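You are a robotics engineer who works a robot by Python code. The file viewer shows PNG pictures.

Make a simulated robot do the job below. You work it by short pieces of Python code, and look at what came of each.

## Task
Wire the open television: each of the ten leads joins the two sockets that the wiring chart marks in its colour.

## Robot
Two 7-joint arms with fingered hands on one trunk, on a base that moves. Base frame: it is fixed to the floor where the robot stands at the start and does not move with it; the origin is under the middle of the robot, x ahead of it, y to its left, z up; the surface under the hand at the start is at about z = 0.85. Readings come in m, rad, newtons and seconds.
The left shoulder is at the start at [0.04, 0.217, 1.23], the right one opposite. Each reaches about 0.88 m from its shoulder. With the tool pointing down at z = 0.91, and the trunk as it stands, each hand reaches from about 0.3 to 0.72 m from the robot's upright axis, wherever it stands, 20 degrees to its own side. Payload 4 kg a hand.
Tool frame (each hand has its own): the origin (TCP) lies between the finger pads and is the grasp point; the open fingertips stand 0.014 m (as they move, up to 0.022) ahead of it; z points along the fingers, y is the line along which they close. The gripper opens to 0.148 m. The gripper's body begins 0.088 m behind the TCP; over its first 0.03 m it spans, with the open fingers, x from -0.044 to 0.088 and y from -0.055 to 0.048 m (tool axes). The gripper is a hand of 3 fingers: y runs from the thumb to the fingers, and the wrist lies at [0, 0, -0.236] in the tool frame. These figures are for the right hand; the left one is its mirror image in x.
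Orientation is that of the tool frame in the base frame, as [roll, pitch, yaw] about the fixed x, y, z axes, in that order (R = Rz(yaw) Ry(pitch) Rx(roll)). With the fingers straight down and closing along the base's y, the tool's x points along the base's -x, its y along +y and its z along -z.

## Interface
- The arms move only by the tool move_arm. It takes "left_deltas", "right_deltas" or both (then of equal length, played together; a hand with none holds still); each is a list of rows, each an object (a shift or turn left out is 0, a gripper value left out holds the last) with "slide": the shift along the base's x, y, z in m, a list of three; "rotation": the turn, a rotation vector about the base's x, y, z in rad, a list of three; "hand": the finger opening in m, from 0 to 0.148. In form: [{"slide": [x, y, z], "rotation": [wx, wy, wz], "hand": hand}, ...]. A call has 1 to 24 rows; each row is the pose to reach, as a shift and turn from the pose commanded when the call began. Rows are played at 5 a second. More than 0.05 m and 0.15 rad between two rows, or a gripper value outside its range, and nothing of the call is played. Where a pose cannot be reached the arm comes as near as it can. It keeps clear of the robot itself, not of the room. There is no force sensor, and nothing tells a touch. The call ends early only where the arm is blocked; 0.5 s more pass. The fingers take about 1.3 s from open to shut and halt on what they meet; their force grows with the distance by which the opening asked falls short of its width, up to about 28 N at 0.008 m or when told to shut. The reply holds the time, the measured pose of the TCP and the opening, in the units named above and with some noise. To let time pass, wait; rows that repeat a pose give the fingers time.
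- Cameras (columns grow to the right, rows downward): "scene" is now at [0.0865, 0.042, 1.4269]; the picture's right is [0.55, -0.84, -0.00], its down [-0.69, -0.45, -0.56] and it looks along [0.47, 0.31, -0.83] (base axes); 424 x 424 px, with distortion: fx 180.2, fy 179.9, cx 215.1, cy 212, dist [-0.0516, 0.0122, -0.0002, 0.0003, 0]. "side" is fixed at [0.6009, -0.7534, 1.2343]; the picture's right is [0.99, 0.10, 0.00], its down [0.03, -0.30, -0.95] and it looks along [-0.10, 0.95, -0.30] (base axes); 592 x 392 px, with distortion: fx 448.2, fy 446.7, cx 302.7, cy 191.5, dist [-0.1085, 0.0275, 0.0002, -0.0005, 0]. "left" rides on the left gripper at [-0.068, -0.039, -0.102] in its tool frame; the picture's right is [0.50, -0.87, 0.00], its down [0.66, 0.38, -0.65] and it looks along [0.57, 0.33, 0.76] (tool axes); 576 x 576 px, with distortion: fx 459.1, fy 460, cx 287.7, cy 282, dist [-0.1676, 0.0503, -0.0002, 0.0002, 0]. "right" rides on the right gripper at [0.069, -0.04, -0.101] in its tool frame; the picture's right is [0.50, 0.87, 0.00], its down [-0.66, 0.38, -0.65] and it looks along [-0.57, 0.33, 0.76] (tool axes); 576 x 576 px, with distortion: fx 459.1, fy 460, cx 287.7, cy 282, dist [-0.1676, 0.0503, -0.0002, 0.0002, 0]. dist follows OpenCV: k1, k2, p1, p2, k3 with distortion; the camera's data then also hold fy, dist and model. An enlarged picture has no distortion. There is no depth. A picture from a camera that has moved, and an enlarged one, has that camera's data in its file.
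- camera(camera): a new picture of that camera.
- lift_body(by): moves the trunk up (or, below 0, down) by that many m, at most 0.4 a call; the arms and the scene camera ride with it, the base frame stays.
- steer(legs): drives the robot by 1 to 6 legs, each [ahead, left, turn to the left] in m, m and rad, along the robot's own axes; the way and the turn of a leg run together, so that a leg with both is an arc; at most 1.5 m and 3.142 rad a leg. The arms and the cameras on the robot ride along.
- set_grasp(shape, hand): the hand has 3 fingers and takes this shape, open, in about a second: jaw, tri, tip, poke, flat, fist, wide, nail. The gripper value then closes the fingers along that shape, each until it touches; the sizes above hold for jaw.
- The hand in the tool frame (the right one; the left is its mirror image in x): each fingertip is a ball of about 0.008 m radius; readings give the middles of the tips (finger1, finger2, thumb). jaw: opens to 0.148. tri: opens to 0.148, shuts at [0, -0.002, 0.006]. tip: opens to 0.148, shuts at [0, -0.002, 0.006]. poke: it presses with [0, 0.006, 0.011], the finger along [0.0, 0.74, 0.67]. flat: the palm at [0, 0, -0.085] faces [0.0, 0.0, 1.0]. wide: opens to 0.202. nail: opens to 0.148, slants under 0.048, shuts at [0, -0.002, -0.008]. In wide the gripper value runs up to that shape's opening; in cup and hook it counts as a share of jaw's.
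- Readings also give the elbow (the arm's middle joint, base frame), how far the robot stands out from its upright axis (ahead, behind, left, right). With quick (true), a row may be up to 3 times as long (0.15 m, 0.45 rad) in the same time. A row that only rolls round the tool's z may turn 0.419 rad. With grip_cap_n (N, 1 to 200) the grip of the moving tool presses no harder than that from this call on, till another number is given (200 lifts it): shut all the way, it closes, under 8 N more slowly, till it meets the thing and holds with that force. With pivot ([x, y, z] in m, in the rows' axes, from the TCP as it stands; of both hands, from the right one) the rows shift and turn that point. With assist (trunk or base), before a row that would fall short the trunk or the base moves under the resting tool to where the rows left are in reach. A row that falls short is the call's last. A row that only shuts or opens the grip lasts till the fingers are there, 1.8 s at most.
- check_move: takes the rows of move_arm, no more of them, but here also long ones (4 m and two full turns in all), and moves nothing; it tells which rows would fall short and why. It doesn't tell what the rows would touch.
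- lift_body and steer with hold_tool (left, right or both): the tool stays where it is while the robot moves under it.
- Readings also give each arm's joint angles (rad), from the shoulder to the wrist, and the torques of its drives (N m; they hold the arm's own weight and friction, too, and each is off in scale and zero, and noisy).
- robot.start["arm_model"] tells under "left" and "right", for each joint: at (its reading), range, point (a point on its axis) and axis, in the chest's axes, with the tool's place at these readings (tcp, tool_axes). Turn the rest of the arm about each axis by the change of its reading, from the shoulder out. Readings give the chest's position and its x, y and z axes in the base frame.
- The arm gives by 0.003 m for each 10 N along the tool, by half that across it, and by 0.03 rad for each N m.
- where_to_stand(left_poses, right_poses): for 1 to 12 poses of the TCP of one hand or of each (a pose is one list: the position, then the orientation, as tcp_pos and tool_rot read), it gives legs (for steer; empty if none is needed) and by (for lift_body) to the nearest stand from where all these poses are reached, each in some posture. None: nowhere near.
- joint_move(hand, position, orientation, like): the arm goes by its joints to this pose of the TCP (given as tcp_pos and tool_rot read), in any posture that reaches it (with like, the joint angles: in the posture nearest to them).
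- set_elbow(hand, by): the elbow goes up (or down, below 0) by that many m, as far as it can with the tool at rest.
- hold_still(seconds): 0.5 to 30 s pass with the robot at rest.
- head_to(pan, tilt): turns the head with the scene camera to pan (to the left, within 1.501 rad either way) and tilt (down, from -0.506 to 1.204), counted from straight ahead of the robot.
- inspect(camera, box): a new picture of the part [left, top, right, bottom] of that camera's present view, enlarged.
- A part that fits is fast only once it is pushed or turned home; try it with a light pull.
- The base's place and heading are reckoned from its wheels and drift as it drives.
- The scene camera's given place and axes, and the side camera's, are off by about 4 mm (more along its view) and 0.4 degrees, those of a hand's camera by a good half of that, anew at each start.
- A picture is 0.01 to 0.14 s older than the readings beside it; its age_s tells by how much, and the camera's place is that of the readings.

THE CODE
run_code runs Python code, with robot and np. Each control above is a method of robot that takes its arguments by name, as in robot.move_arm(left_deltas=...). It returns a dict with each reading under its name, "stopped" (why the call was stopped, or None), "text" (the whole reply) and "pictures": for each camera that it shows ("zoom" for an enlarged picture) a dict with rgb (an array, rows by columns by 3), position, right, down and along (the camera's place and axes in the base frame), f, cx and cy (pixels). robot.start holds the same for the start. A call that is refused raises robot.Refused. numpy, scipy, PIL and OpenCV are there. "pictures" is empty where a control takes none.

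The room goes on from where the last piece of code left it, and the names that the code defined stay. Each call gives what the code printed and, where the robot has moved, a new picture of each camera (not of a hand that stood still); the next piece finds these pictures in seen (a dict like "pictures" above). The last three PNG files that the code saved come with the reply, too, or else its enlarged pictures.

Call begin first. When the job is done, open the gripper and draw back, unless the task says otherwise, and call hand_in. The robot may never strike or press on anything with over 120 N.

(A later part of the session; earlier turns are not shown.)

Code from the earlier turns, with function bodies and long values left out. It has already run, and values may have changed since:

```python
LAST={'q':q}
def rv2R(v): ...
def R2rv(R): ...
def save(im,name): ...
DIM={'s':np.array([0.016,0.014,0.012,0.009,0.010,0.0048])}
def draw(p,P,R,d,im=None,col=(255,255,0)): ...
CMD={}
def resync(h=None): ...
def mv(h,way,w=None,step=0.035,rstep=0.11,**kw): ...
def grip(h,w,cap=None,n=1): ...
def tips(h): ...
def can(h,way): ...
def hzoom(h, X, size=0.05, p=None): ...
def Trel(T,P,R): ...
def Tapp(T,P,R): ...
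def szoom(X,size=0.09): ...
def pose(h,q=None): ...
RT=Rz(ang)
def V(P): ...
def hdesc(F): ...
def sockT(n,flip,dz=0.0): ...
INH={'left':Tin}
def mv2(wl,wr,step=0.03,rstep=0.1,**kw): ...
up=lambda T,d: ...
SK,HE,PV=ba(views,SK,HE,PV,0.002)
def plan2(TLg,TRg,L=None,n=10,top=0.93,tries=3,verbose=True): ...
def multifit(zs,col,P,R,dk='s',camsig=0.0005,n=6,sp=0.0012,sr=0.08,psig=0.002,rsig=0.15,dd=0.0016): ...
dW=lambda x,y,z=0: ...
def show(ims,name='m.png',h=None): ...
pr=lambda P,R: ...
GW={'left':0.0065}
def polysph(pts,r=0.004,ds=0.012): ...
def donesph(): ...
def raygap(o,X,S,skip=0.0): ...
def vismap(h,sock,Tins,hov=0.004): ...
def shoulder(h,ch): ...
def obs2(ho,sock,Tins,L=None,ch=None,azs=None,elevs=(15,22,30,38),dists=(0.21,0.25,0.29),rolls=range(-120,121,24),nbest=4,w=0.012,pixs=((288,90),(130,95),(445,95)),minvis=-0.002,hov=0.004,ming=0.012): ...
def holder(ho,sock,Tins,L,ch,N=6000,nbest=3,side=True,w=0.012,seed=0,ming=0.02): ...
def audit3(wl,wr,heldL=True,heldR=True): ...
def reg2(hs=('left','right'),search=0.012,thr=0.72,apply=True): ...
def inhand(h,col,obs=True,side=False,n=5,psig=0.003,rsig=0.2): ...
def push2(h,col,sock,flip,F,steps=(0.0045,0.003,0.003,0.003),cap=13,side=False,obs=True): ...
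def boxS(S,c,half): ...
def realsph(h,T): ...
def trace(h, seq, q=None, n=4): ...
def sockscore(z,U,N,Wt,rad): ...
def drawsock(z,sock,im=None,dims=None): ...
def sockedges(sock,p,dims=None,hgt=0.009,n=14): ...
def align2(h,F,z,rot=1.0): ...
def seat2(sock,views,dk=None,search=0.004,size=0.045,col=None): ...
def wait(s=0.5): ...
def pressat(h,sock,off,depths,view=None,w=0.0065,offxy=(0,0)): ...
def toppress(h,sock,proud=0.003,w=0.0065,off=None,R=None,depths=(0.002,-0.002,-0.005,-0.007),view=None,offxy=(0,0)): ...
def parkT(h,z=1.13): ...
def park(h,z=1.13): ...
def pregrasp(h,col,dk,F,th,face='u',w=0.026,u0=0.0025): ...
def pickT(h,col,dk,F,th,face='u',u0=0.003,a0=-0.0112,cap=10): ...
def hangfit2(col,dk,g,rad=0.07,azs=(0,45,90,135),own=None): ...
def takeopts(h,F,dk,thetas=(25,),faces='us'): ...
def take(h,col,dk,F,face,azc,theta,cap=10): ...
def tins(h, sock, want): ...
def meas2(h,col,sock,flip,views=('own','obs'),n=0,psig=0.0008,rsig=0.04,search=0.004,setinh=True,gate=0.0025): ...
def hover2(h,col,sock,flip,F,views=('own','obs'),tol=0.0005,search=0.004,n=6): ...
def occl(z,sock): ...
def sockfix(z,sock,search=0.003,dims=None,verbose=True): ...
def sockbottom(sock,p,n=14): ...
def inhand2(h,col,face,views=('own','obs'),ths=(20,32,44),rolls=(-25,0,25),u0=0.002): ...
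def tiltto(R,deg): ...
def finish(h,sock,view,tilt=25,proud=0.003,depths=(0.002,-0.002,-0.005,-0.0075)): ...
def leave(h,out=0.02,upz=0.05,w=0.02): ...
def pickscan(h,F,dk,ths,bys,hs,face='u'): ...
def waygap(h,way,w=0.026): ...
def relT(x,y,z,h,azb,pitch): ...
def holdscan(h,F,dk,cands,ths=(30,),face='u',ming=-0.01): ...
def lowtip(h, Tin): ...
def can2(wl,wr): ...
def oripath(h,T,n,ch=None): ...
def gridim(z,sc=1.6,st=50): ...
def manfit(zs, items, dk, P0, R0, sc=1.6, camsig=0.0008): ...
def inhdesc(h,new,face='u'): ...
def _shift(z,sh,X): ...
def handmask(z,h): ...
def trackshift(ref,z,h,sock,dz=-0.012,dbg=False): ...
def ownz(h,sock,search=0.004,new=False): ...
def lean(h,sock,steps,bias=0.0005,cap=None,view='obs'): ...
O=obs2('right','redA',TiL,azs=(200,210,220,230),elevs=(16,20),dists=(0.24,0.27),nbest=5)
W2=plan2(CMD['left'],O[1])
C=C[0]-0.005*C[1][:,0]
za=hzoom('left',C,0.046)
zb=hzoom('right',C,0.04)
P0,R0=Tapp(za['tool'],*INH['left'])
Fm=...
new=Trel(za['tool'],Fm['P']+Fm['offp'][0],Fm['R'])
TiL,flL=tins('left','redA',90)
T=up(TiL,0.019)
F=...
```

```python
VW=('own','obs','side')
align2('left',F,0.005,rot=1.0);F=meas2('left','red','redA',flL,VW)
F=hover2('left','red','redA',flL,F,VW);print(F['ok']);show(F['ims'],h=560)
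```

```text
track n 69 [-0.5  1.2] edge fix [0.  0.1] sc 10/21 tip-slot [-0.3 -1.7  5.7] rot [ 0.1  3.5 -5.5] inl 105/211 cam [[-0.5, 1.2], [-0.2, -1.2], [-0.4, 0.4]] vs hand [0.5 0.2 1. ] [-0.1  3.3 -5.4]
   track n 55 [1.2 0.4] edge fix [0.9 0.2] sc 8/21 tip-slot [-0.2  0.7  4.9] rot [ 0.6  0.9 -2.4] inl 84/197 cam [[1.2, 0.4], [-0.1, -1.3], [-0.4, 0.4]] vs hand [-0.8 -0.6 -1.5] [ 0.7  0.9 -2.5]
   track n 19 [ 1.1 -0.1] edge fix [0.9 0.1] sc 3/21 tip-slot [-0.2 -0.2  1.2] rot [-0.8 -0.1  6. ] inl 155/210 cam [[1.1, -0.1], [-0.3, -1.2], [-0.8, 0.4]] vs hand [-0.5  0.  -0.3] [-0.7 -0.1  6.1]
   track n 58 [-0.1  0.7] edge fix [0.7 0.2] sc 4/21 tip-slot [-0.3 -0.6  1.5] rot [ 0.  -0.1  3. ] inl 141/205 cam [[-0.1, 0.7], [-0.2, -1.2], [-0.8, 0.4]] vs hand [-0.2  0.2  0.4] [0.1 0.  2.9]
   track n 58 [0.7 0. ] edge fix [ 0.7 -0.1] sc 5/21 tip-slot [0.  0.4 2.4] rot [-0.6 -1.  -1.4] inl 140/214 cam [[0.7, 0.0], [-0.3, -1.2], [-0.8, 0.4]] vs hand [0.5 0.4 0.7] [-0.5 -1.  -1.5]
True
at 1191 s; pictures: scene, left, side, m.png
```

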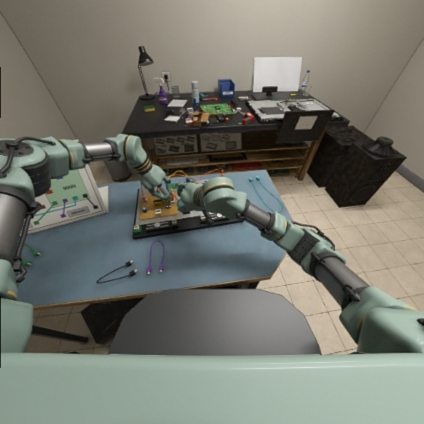

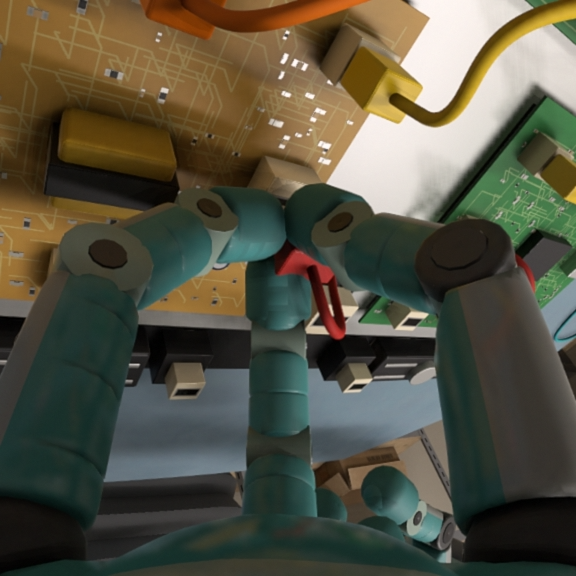

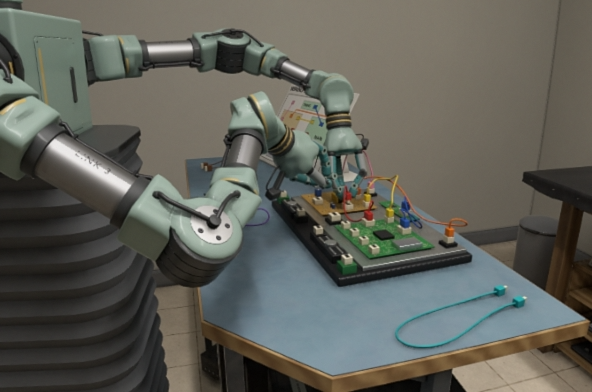

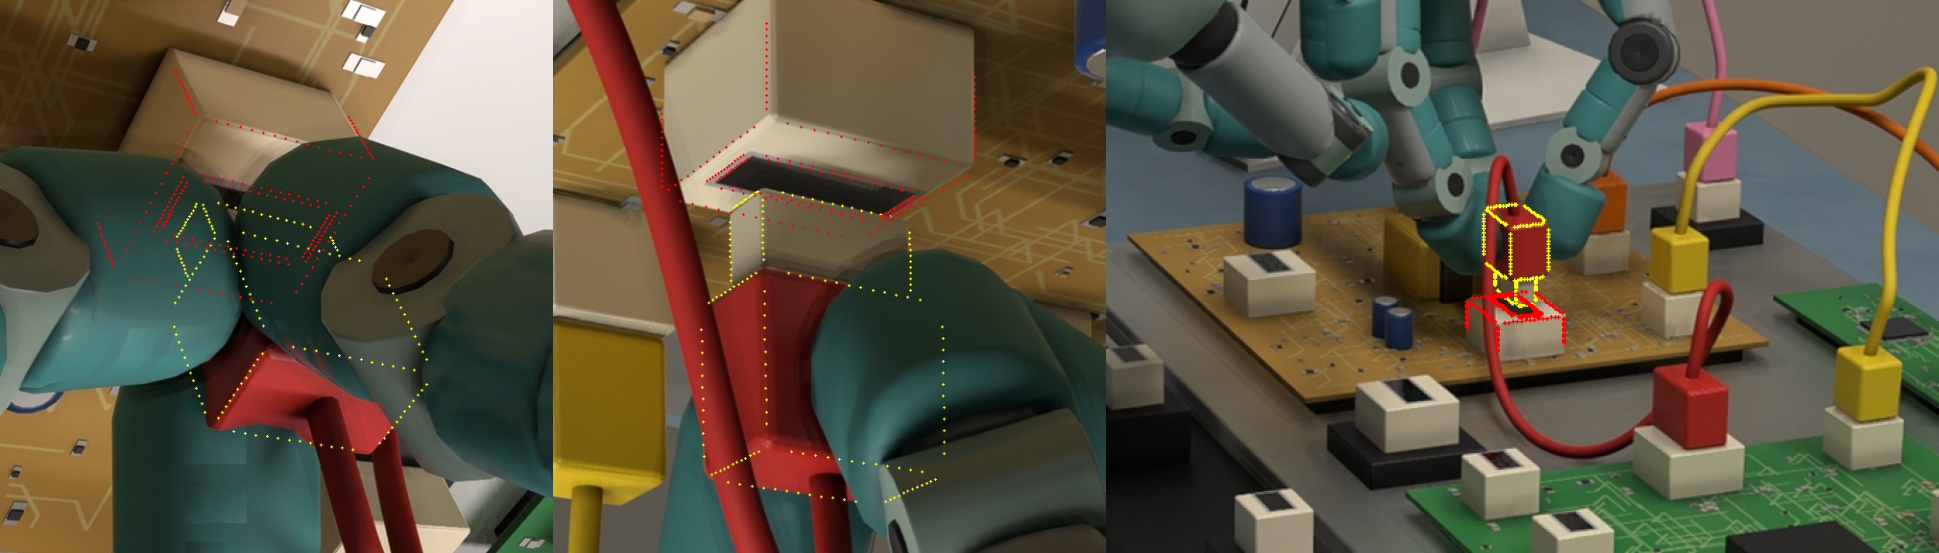

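```python
align2('left',F,0.0014,rot=0);F=meas2('left','red','redA',flL,VW)
za,zb=F['zs'][0],F['zs'][1];zc=hzoom('right',SK['redA']+[0,0,0.003],0.03)
save(gridim(za),'a.png');save(gridim(zb),'b.png');save(gridim(zc),'c.png')
```

```text
track n 48 [-0.7 -0.1] edge fix [0.9 0.1] sc 4/21 tip-slot [-0.6  0.7  0.6] rot [-0.2 -0.8  0.9] inl 138/209 cam [[-0.7, -0.1], [-0.4, -1.2], [-0.8, 0.4]] vs hand [-0.4  0.  -0.3] [0.3 0.2 2.4]
at 1192 s; pictures: scene, side, a.png, b.png, c.png
```

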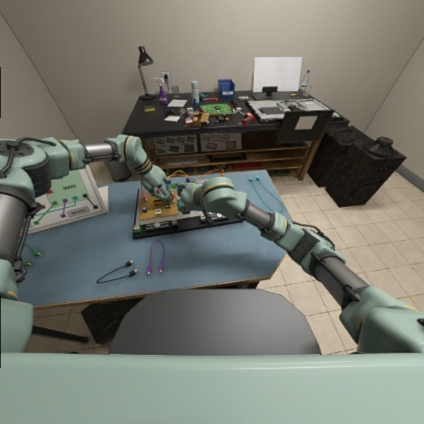

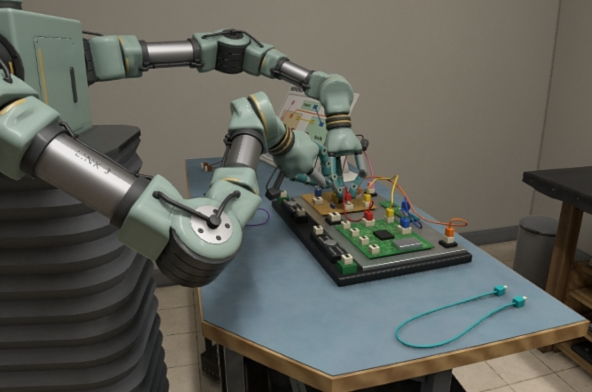

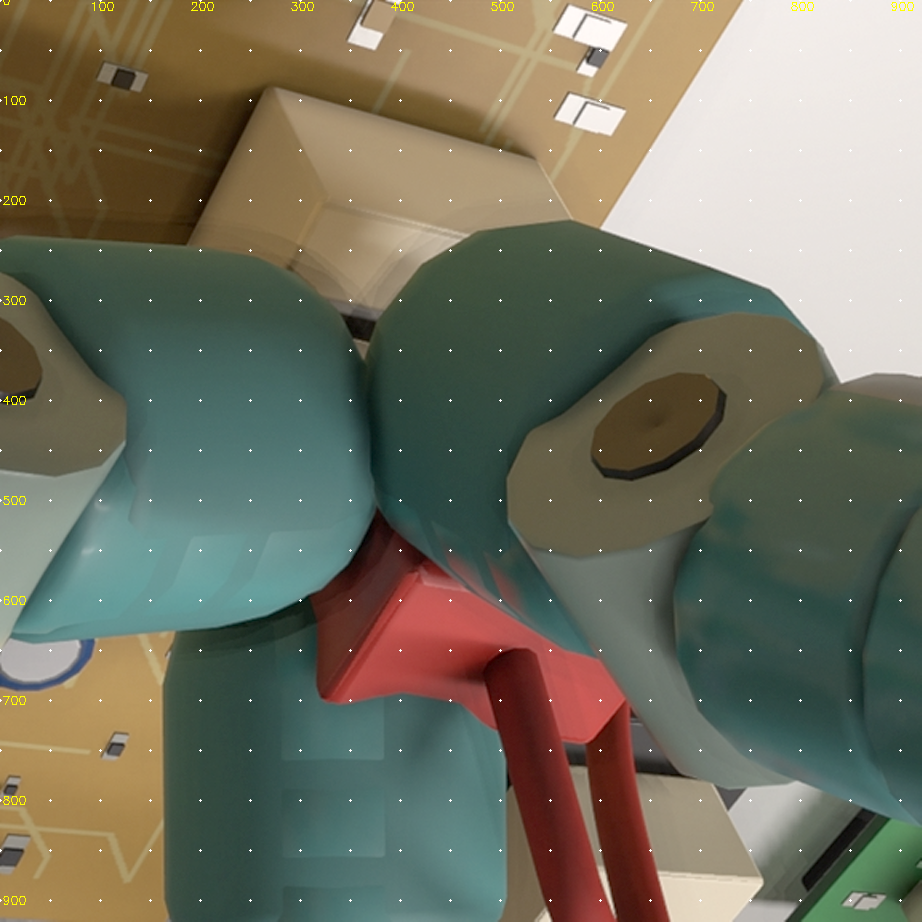

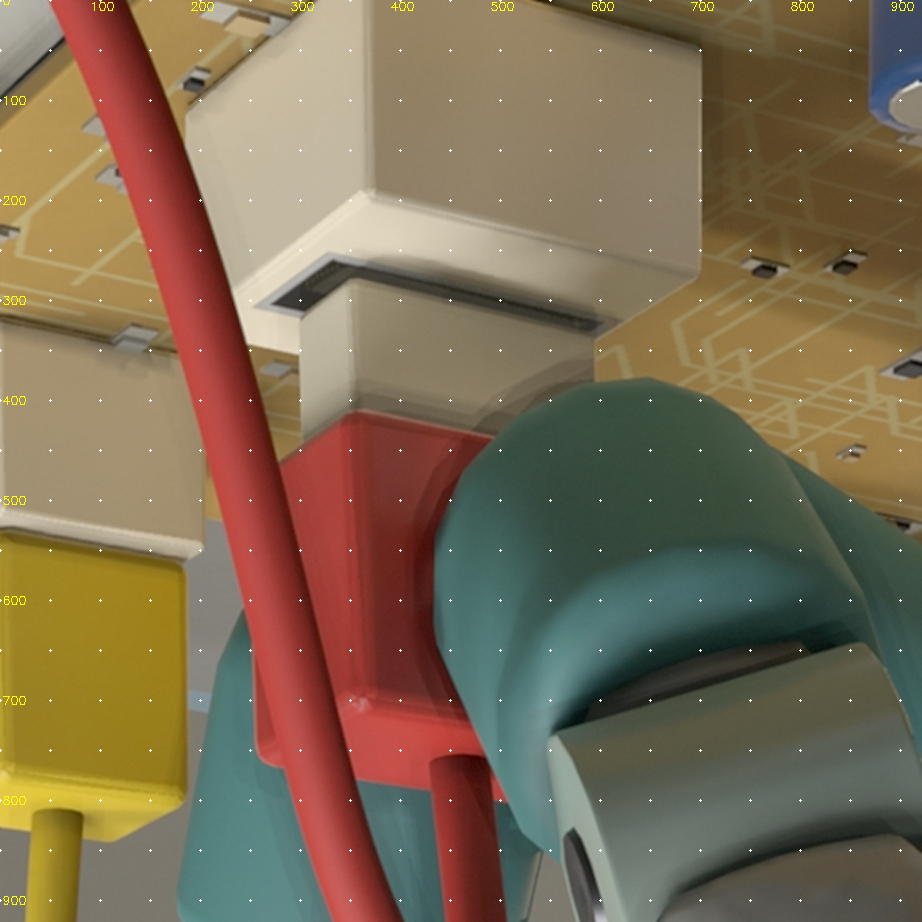

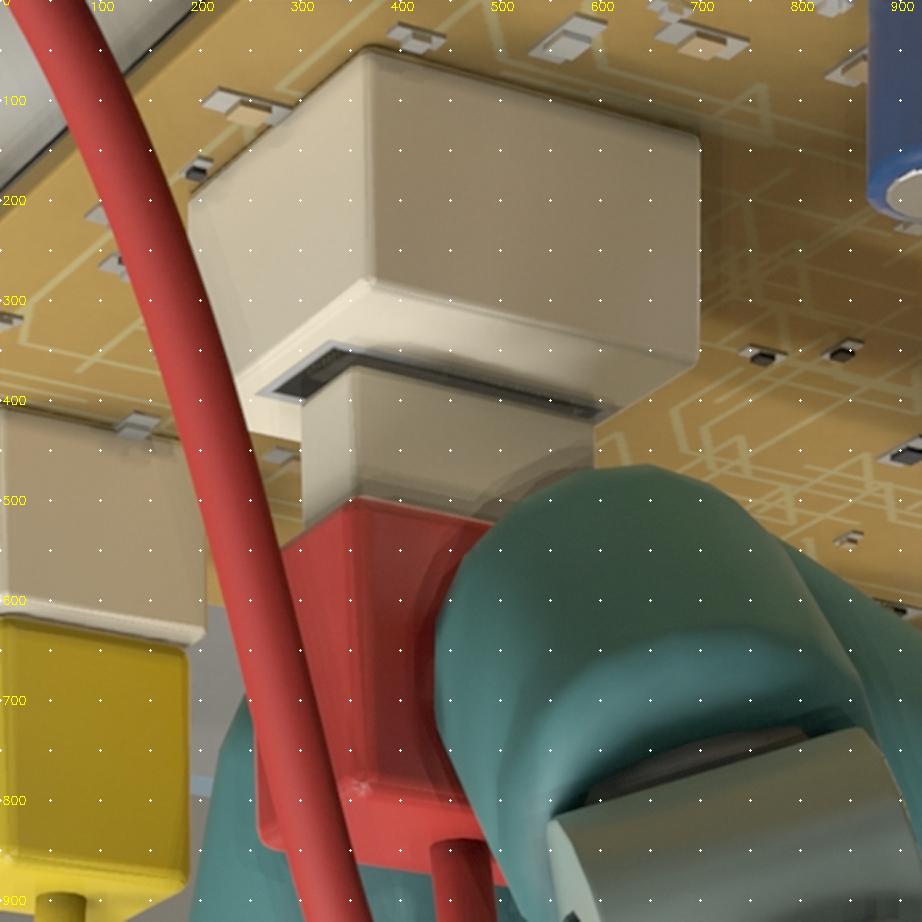

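```python
G=dict(F);G['e']=dW(-0.0004,0.0006,0.0008);align2('left',G,0.0008,rot=0);F=meas2('left','red','redA',flL,VW)
ims=[F['zs'][1]['rgb']]
if np.abs(F['e'][:2]).max()<0.0007:
    ims+=lean('left','redA',(0.002,0.002),bias=0.0002,cap=12)
show(ims,h=600)
```

```text
track n 65 [-0.3  0.5] edge fix [0.6 0. ] sc 4/21 tip-slot [-0.5 -0.3  1. ] rot [-0.  -1.1  2.2] inl 122/198 cam [[-0.3, 0.5], [-0.4, -1.2], [-0.8, 0.4]] vs hand [0.1 0.3 0.2] [ 0.2 -0.2  1.2]
tool above seat 7.6 lag 0.0 lat [-0.4 -0.1] [-5.1  3.3  3.7]
tool above seat 8.3 lag 2.2 lat [-0.3  0.7] [-5.1  3.3  3.7]
at 1196 s; pictures: scene, side, m.png
```

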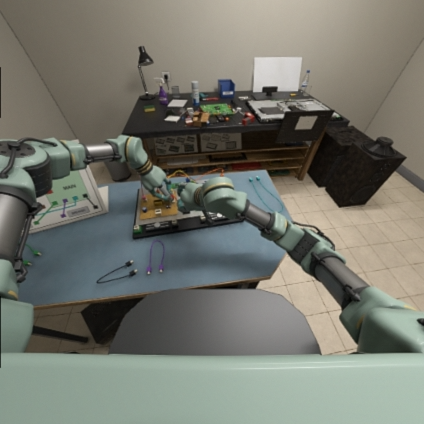

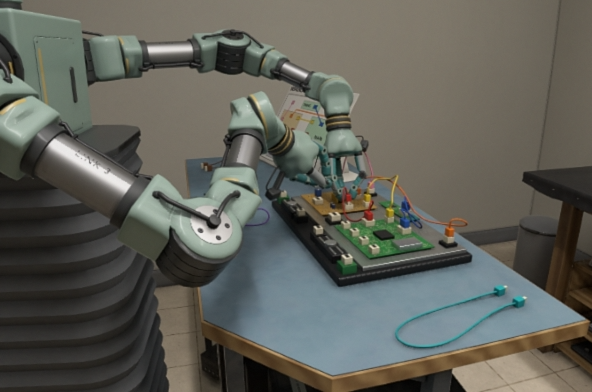

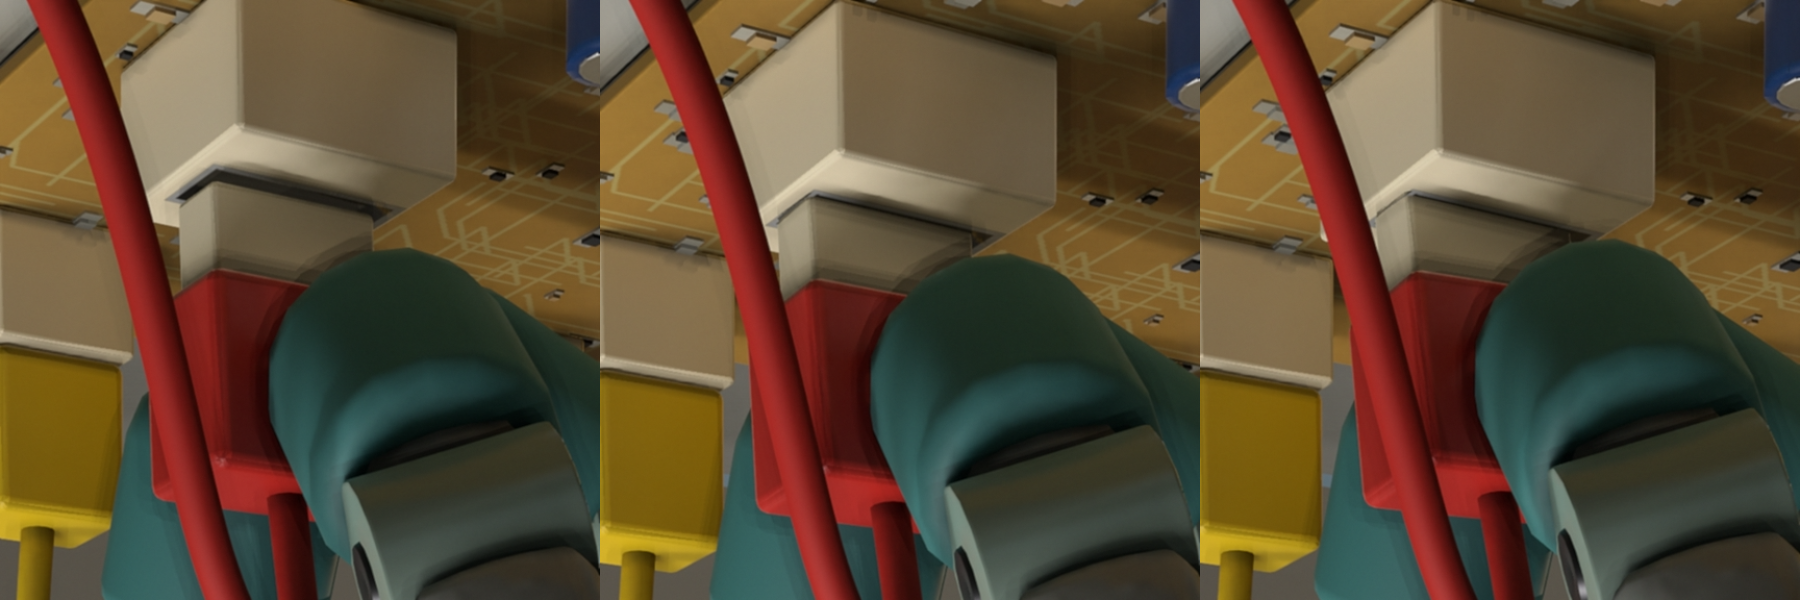

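```python
ims=lean('left','redA',(0.002,0.002,0.002),bias=0.0004);show(ims,h=600)
```

```text
tool above seat 6.2 lag 1.3 lat [-1.   2.6] [-5.1  3.3  3.7]
tool above seat 3.5 lag 0.5 lat [-0.4  0.9] [-5.1  3.3  3.7]
tool above seat 3.9 lag 2.3 lat [0.1 0.8] [-4.8  3.3  4.2]
at 1200 s; pictures: scene, side, m.png
```

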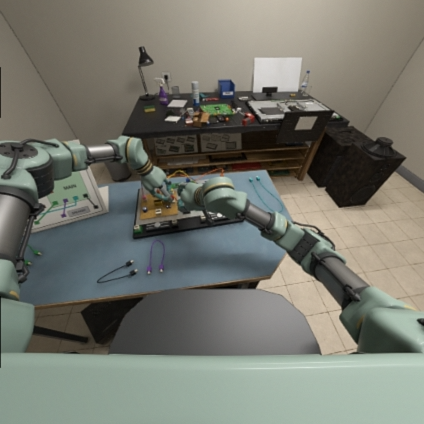

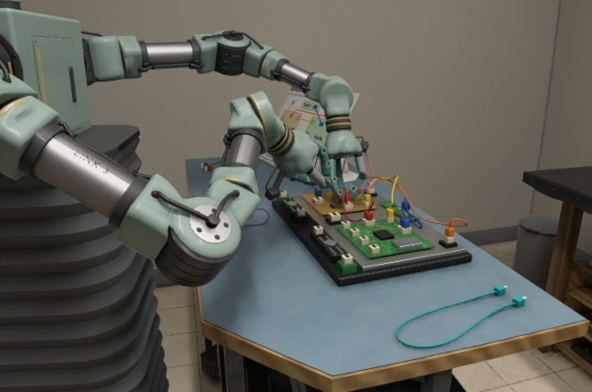

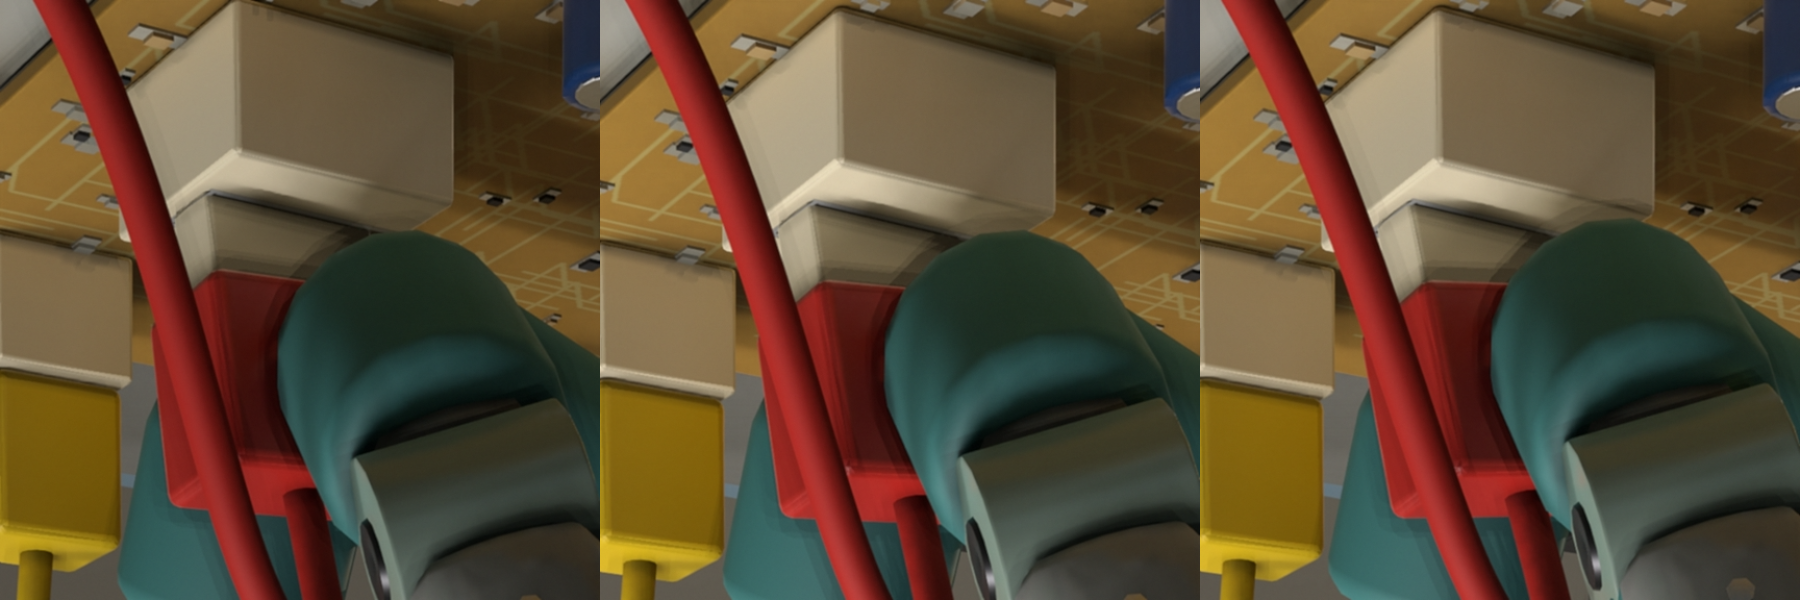

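```python
ims=lean('left','redA',(0.0,0.0,0.0),bias=0.0014);show(ims,h=600)
```

```text
tool above seat 3.9 lag 1.8 lat [0.3 1.4] [-4.8  3.3  4.2]
tool above seat 4.0 lag 1.5 lat [0.2 2. ] [-4.8  3.3  4.2]
tool above seat 3.6 lag 0.9 lat [-0.5  3.8] [-4.8  3.3  4.2]
at 1204 s; pictures: scene, side, m.png
```

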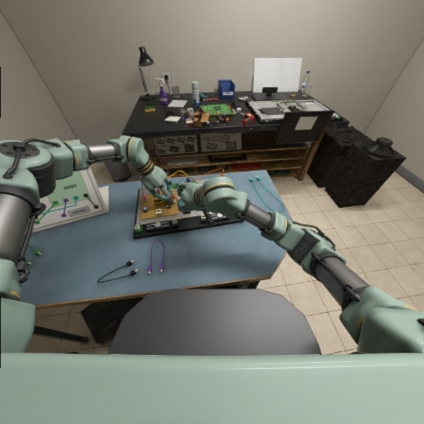

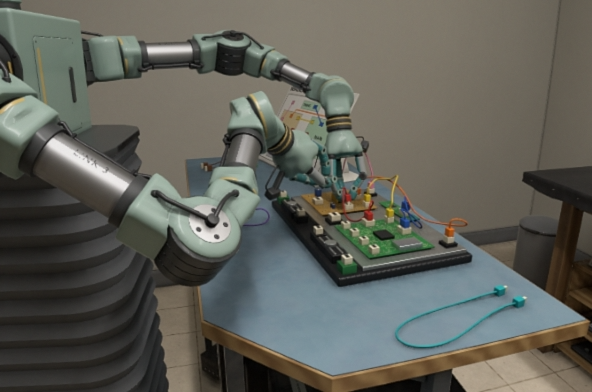

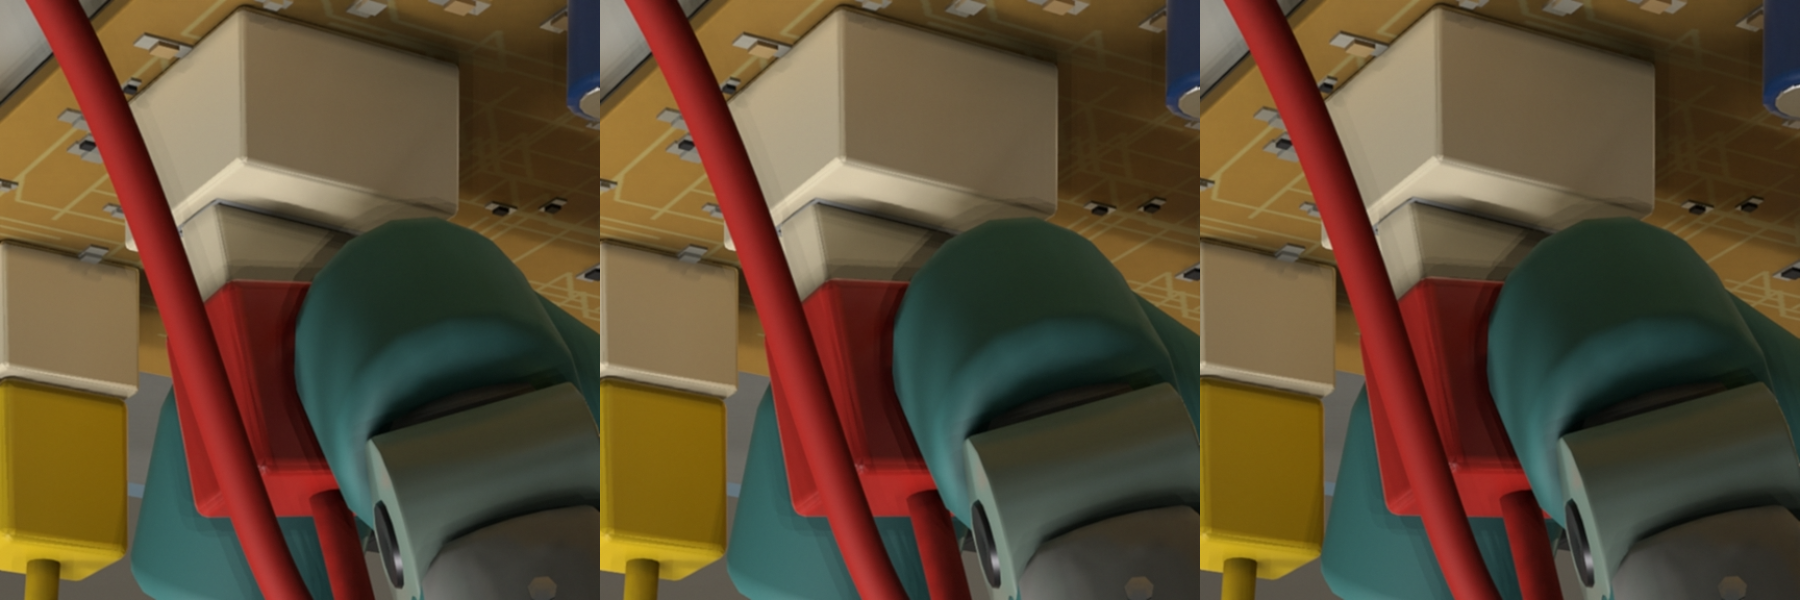

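```python
resync('left');P,R=CMD['left']
mv('left',[(P+dW(0,0.0005,0.001),R)],verbose=False);wait(0.5)
piv=SK['redA']+dW(0,-0.006,-0.001)
ims=[]
for k in range(2):
    dR=rv2R(dW(1,0)*np.radians(5.5));P,R=CMD['left'];T=(piv+dR@(P-piv),dR@R)
    if not can('left',[T])[0]:print('no');break
    mv('left',[T],step=0.003,rstep=0.025);wait(0.5);ims.append(hzoom('right',SK['redA']+[0,0,0.006],0.04)['rgb'])
print(V(CMD['left'][1][:,2]));show(ims,h=600)
```

```text
left at [0.6024 0.2346 0.917 ] err mm [ 0.5 -1.6  1.4] deg [-0.   0.2  0. ] w 0.0054
left at [0.6043 0.2319 0.9177] err mm [ 1.4 -2.1  0.4] deg [0.2 0.  0. ] w 0.0059
[ 0.0006 -0.1463 -0.9892]
at 1209 s; pictures: scene, left, side, m.png
```

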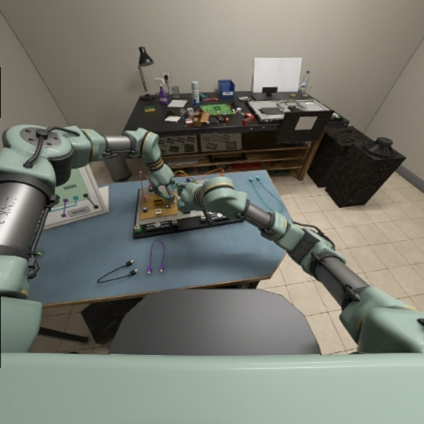

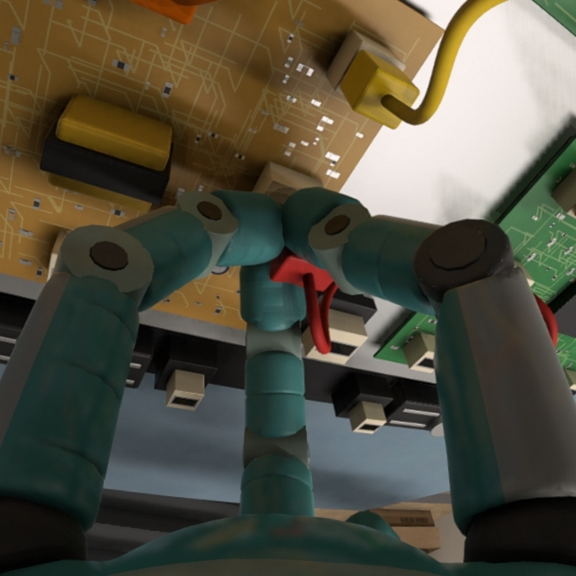

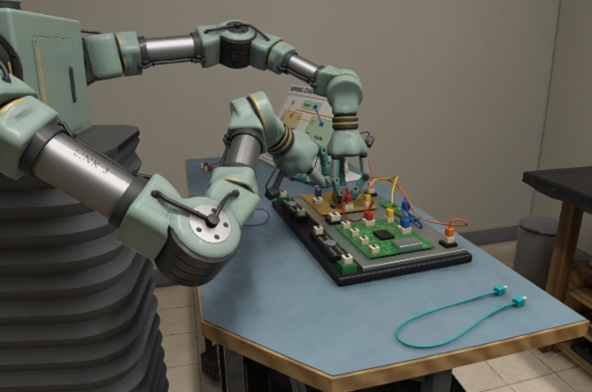

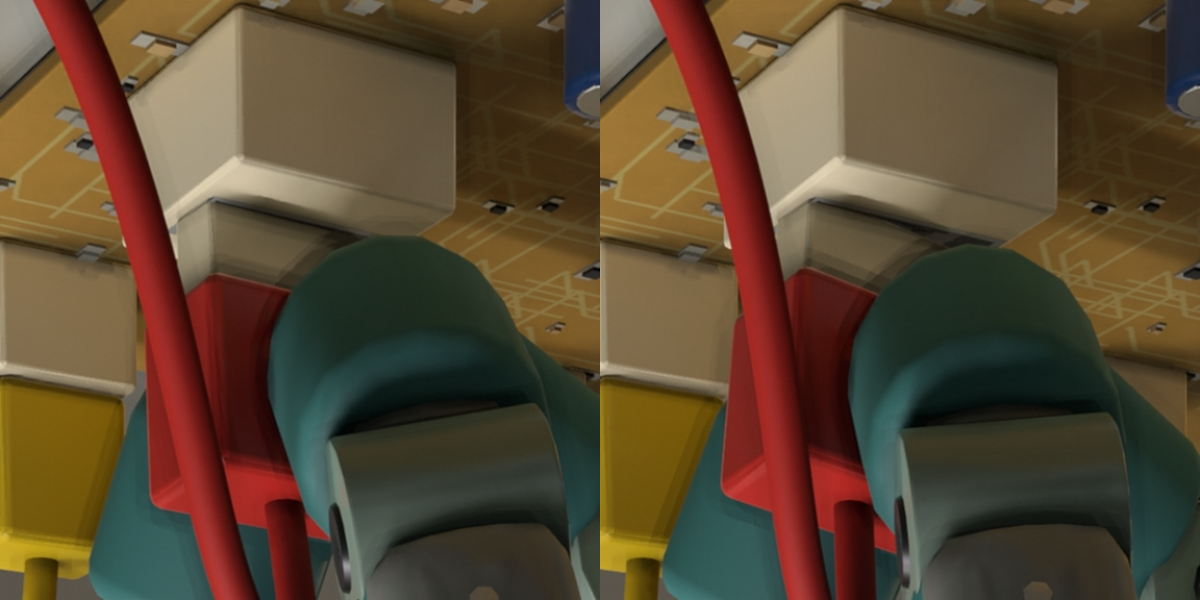

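```python
ims=lean('left','redA',(0.0015,0.002,0.002),bias=-0.0003);show(ims,h=600)
```

```text
tool above seat 8.3 lag 1.5 lat [ 0.5 -1.9] [-4.8  3.3  4.2]
tool above seat 6.3 lag 1.1 lat [ 1.  -0.4] [-5.5  3.6  3.2]
tool above seat 4.4 lag 0.9 lat [ 1.4 -0.5] [-5.5  3.6  3.2]
at 1213 s; pictures: scene, left, side, m.png
```

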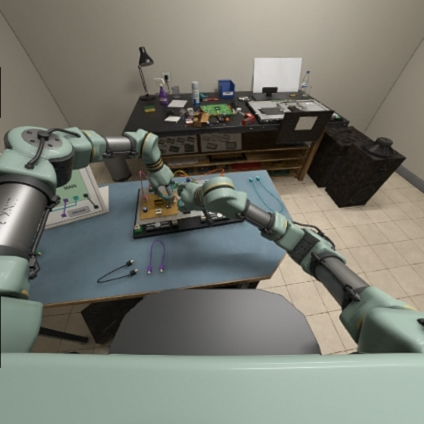

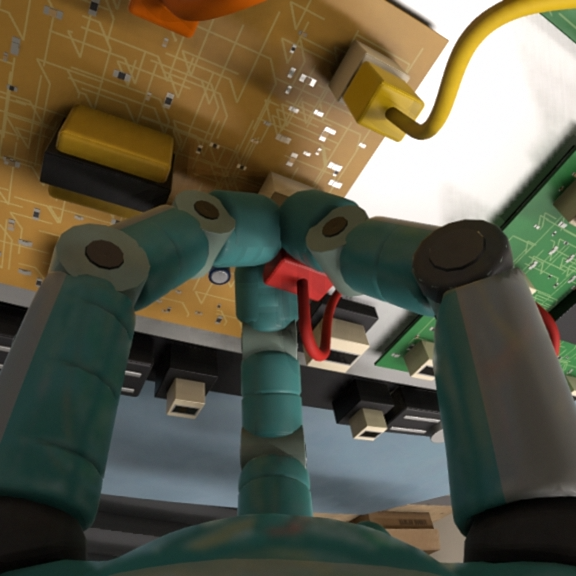

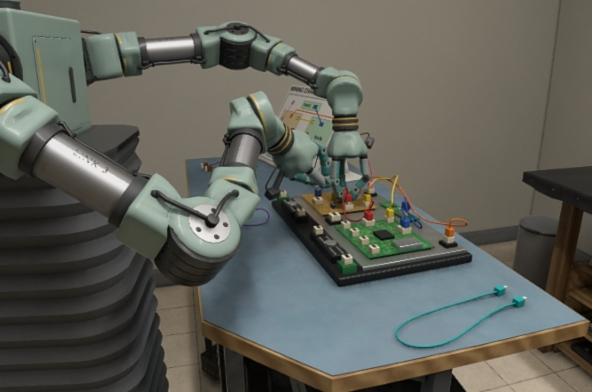

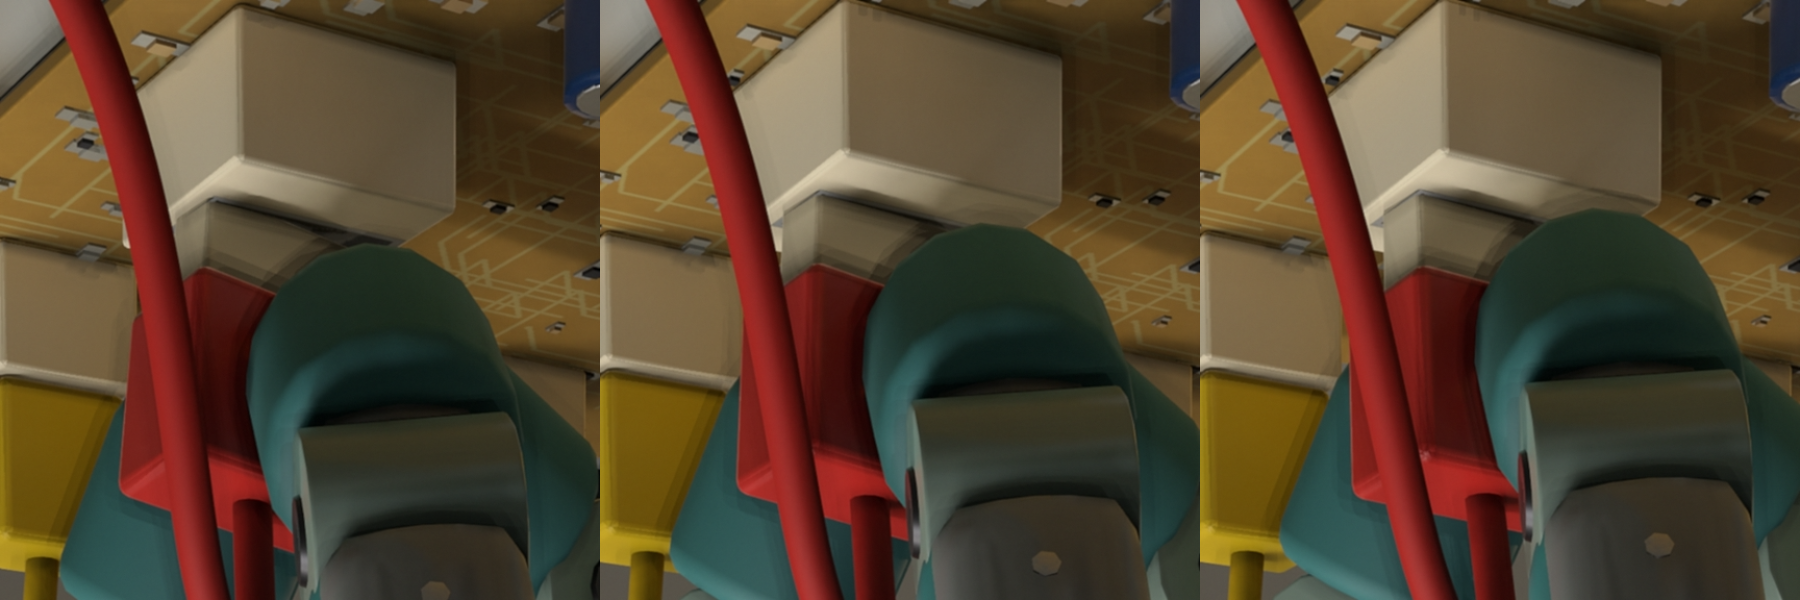

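```python
resync('left');wait(0.5)
grip('left',0.0185,cap=5);wait(1.2)
a=hzoom('right',SK['redA']+[0,0,0.008],0.045)['rgb'];b=szoom(SK['redA']+[0,0,0.01],0.03)['rgb']
print(tips('left').ravel()*1000);show([a,b],h=560)
```

```text
[ -9.7   6.8   3.3  13.1  12.    4.7  -1.  -13.6   3.8]
at 1216 s; pictures: scene, left, side, m.png
```

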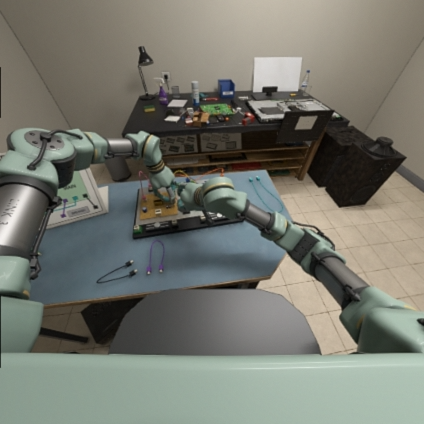

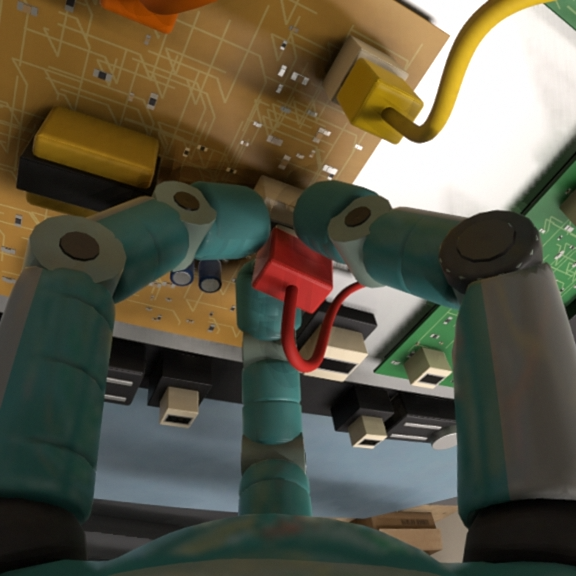

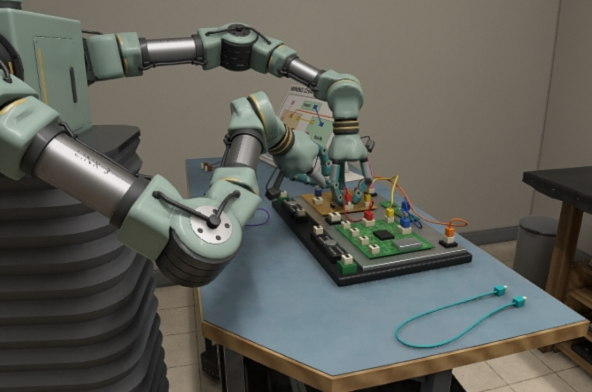

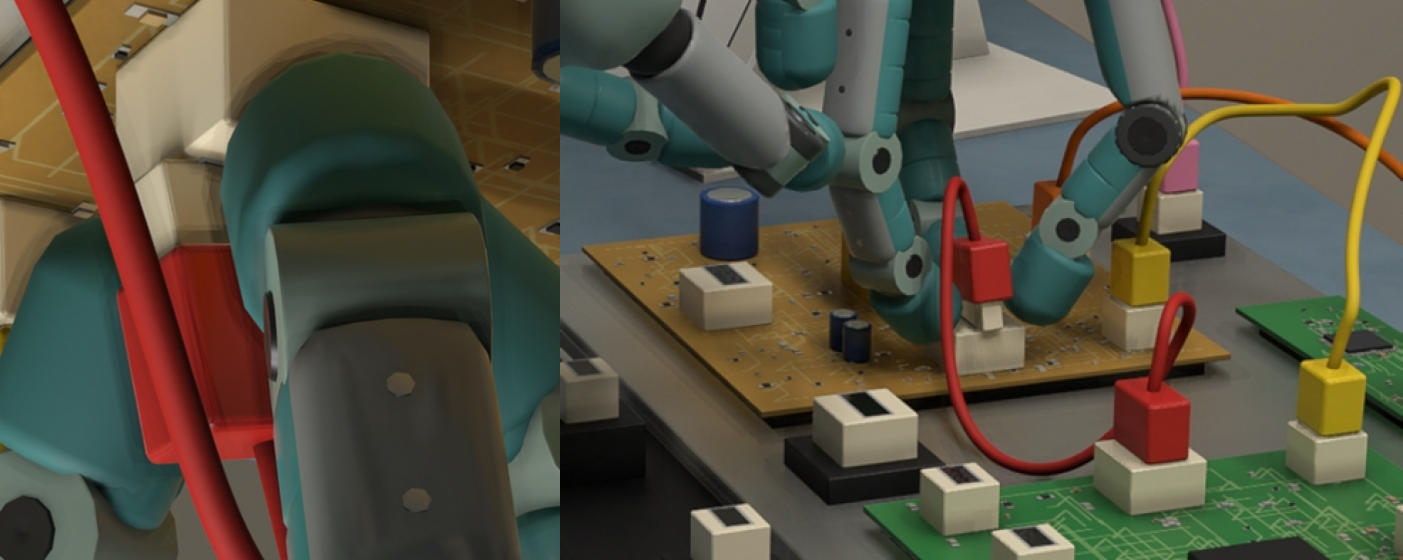

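```python
resync('left');print(V(pose('left')[0]),(SK['redA']-pose('left')[0])*1000)
grip('left',0.027,cap=5);wait(0.8)
ims=[]
for d in (0.006,0.008):
    mv('left',[(CMD['left'][0]+[0,0,d],CMD['left'][1])],step=0.002,verbose=False);wait(0.6)
    ims.append(hzoom('right',SK['redA']+[0,0,0.008],0.045)['rgb'])
ims.append(szoom(SK['redA']+[0,0,0.01],0.03)['rgb'])
print(V(pose('left')[0]));show(ims,h=520)
```

```text
[ 0.6466 -0.043   0.9072] [ -1.5027  -5.1219 -10.4538]
[ 0.6462 -0.0447  0.9221]
at 1222 s; pictures: scene, left, side, m.png
```

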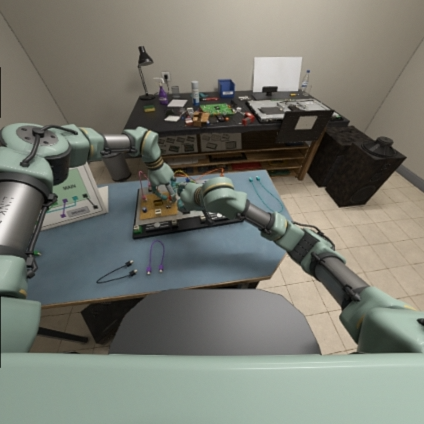

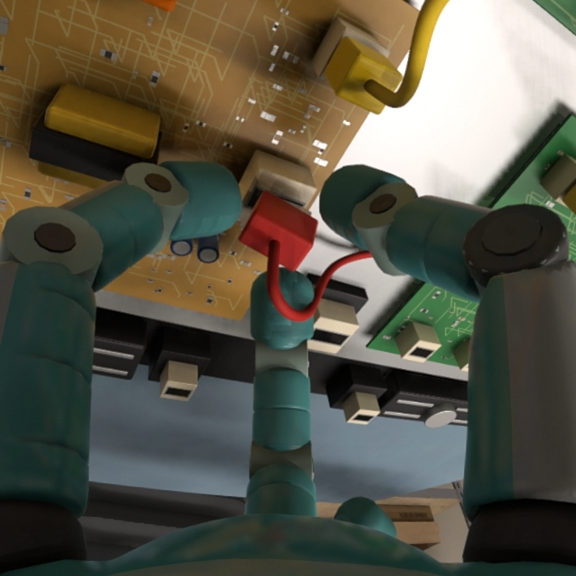

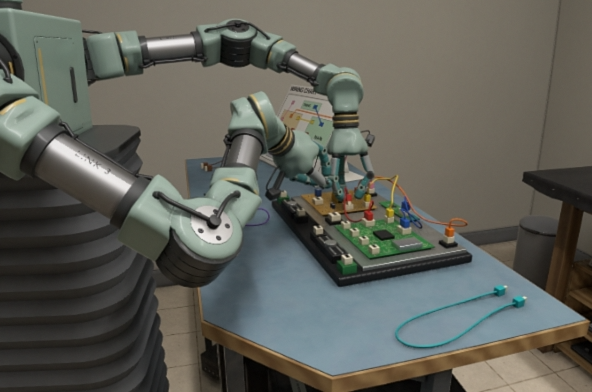

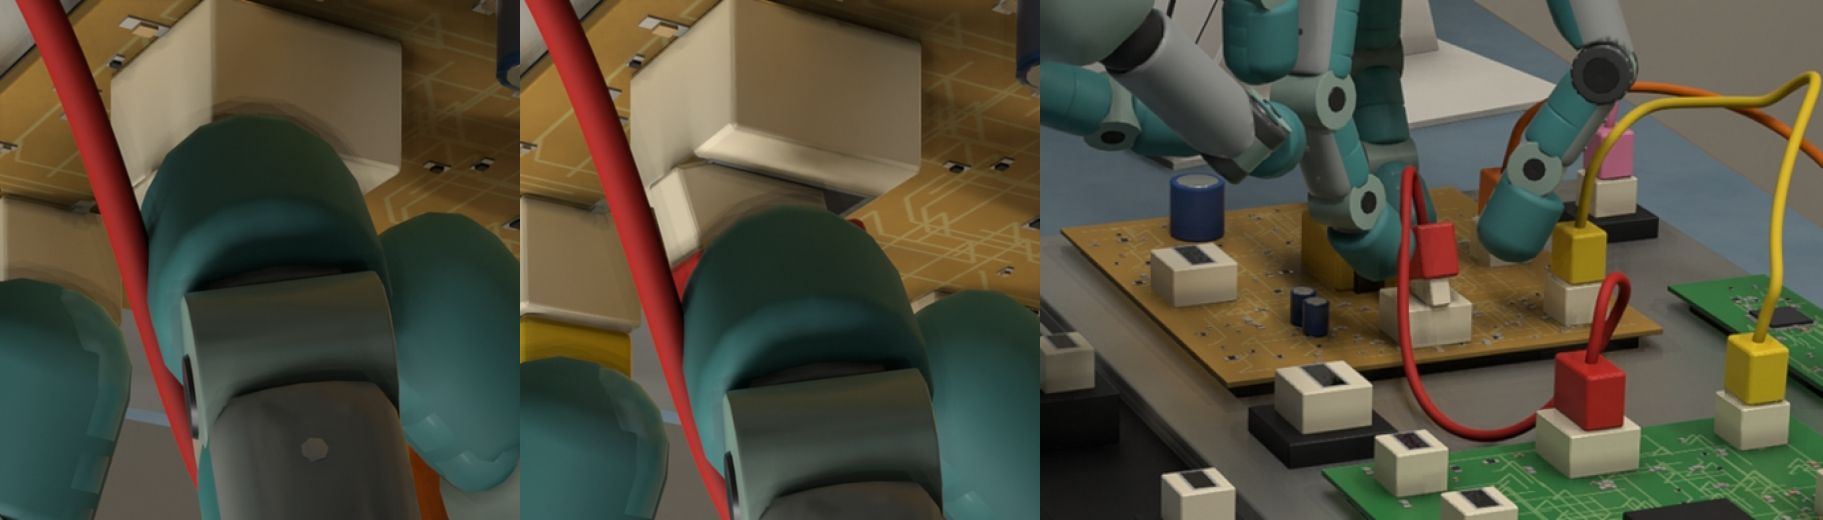

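```python
X=SK['redA'];Ps,Rs=sockT('redA',flL)
zs=[sockfix(hzoom('left',X+[0,0,0.010],0.055),'redA',0.004,verbose=False),sockfix(hzoom('right',X+[0,0,0.008],0.045),'redA',0.004,verbose=False),sockfix(szoom(X+[0,0,0.008],0.04),'redA',0.004,verbose=False)]
print([z['sh']*1000 for z in zs])
save(gridim(zs[0]),'a.png');save(gridim(zs[1]),'b.png')
R0=rv2R(dW(1,0)*np.radians(-20))@Rs;P0=X+dW(0,-0.0005,0.0068)
c=[multifit(zs,'red',P0+dW(-0.001,dy,0),rv2R(dW(0,1)*np.radians(ty))@R0,'l',n=1,psig=0.003,rsig=0.2,camsig=0.0003,sp=0.001,sr=0.06) for dy in (-0.001,0.001) for ty in (0,-8)]
Fp=max(c,key=lambda f:f['inl']);print([f['inl'] for f in c],hdesc(Fp),np.degrees(RT.T@R2rv(Fp['R']@Rs.T)),RT.T@(Fp['P']-X)*1000)
show([drawsock(z,'redA',draw(z,Fp['P']+o,Fp['R'],DIM['l'])) for z,o in zip(zs,Fp['off'])],h=560)
```

```text
[array([ 1.02 , -0.306]), array([-0.6736,  0.7699]), array([-0.3934,  0.3934])]
[143, 144, 137, 140] P(tv) [ 0.6432 -0.0483  0.9033] saz -1.3 a [-0.028 -0.318 -0.948] inl 144/228 med 0.106 [-18.5736   1.4365  -1.106 ] [ 0.1471 -1.2851  6.5286]
at 1222 s; pictures: a.png, b.png, m.png
```

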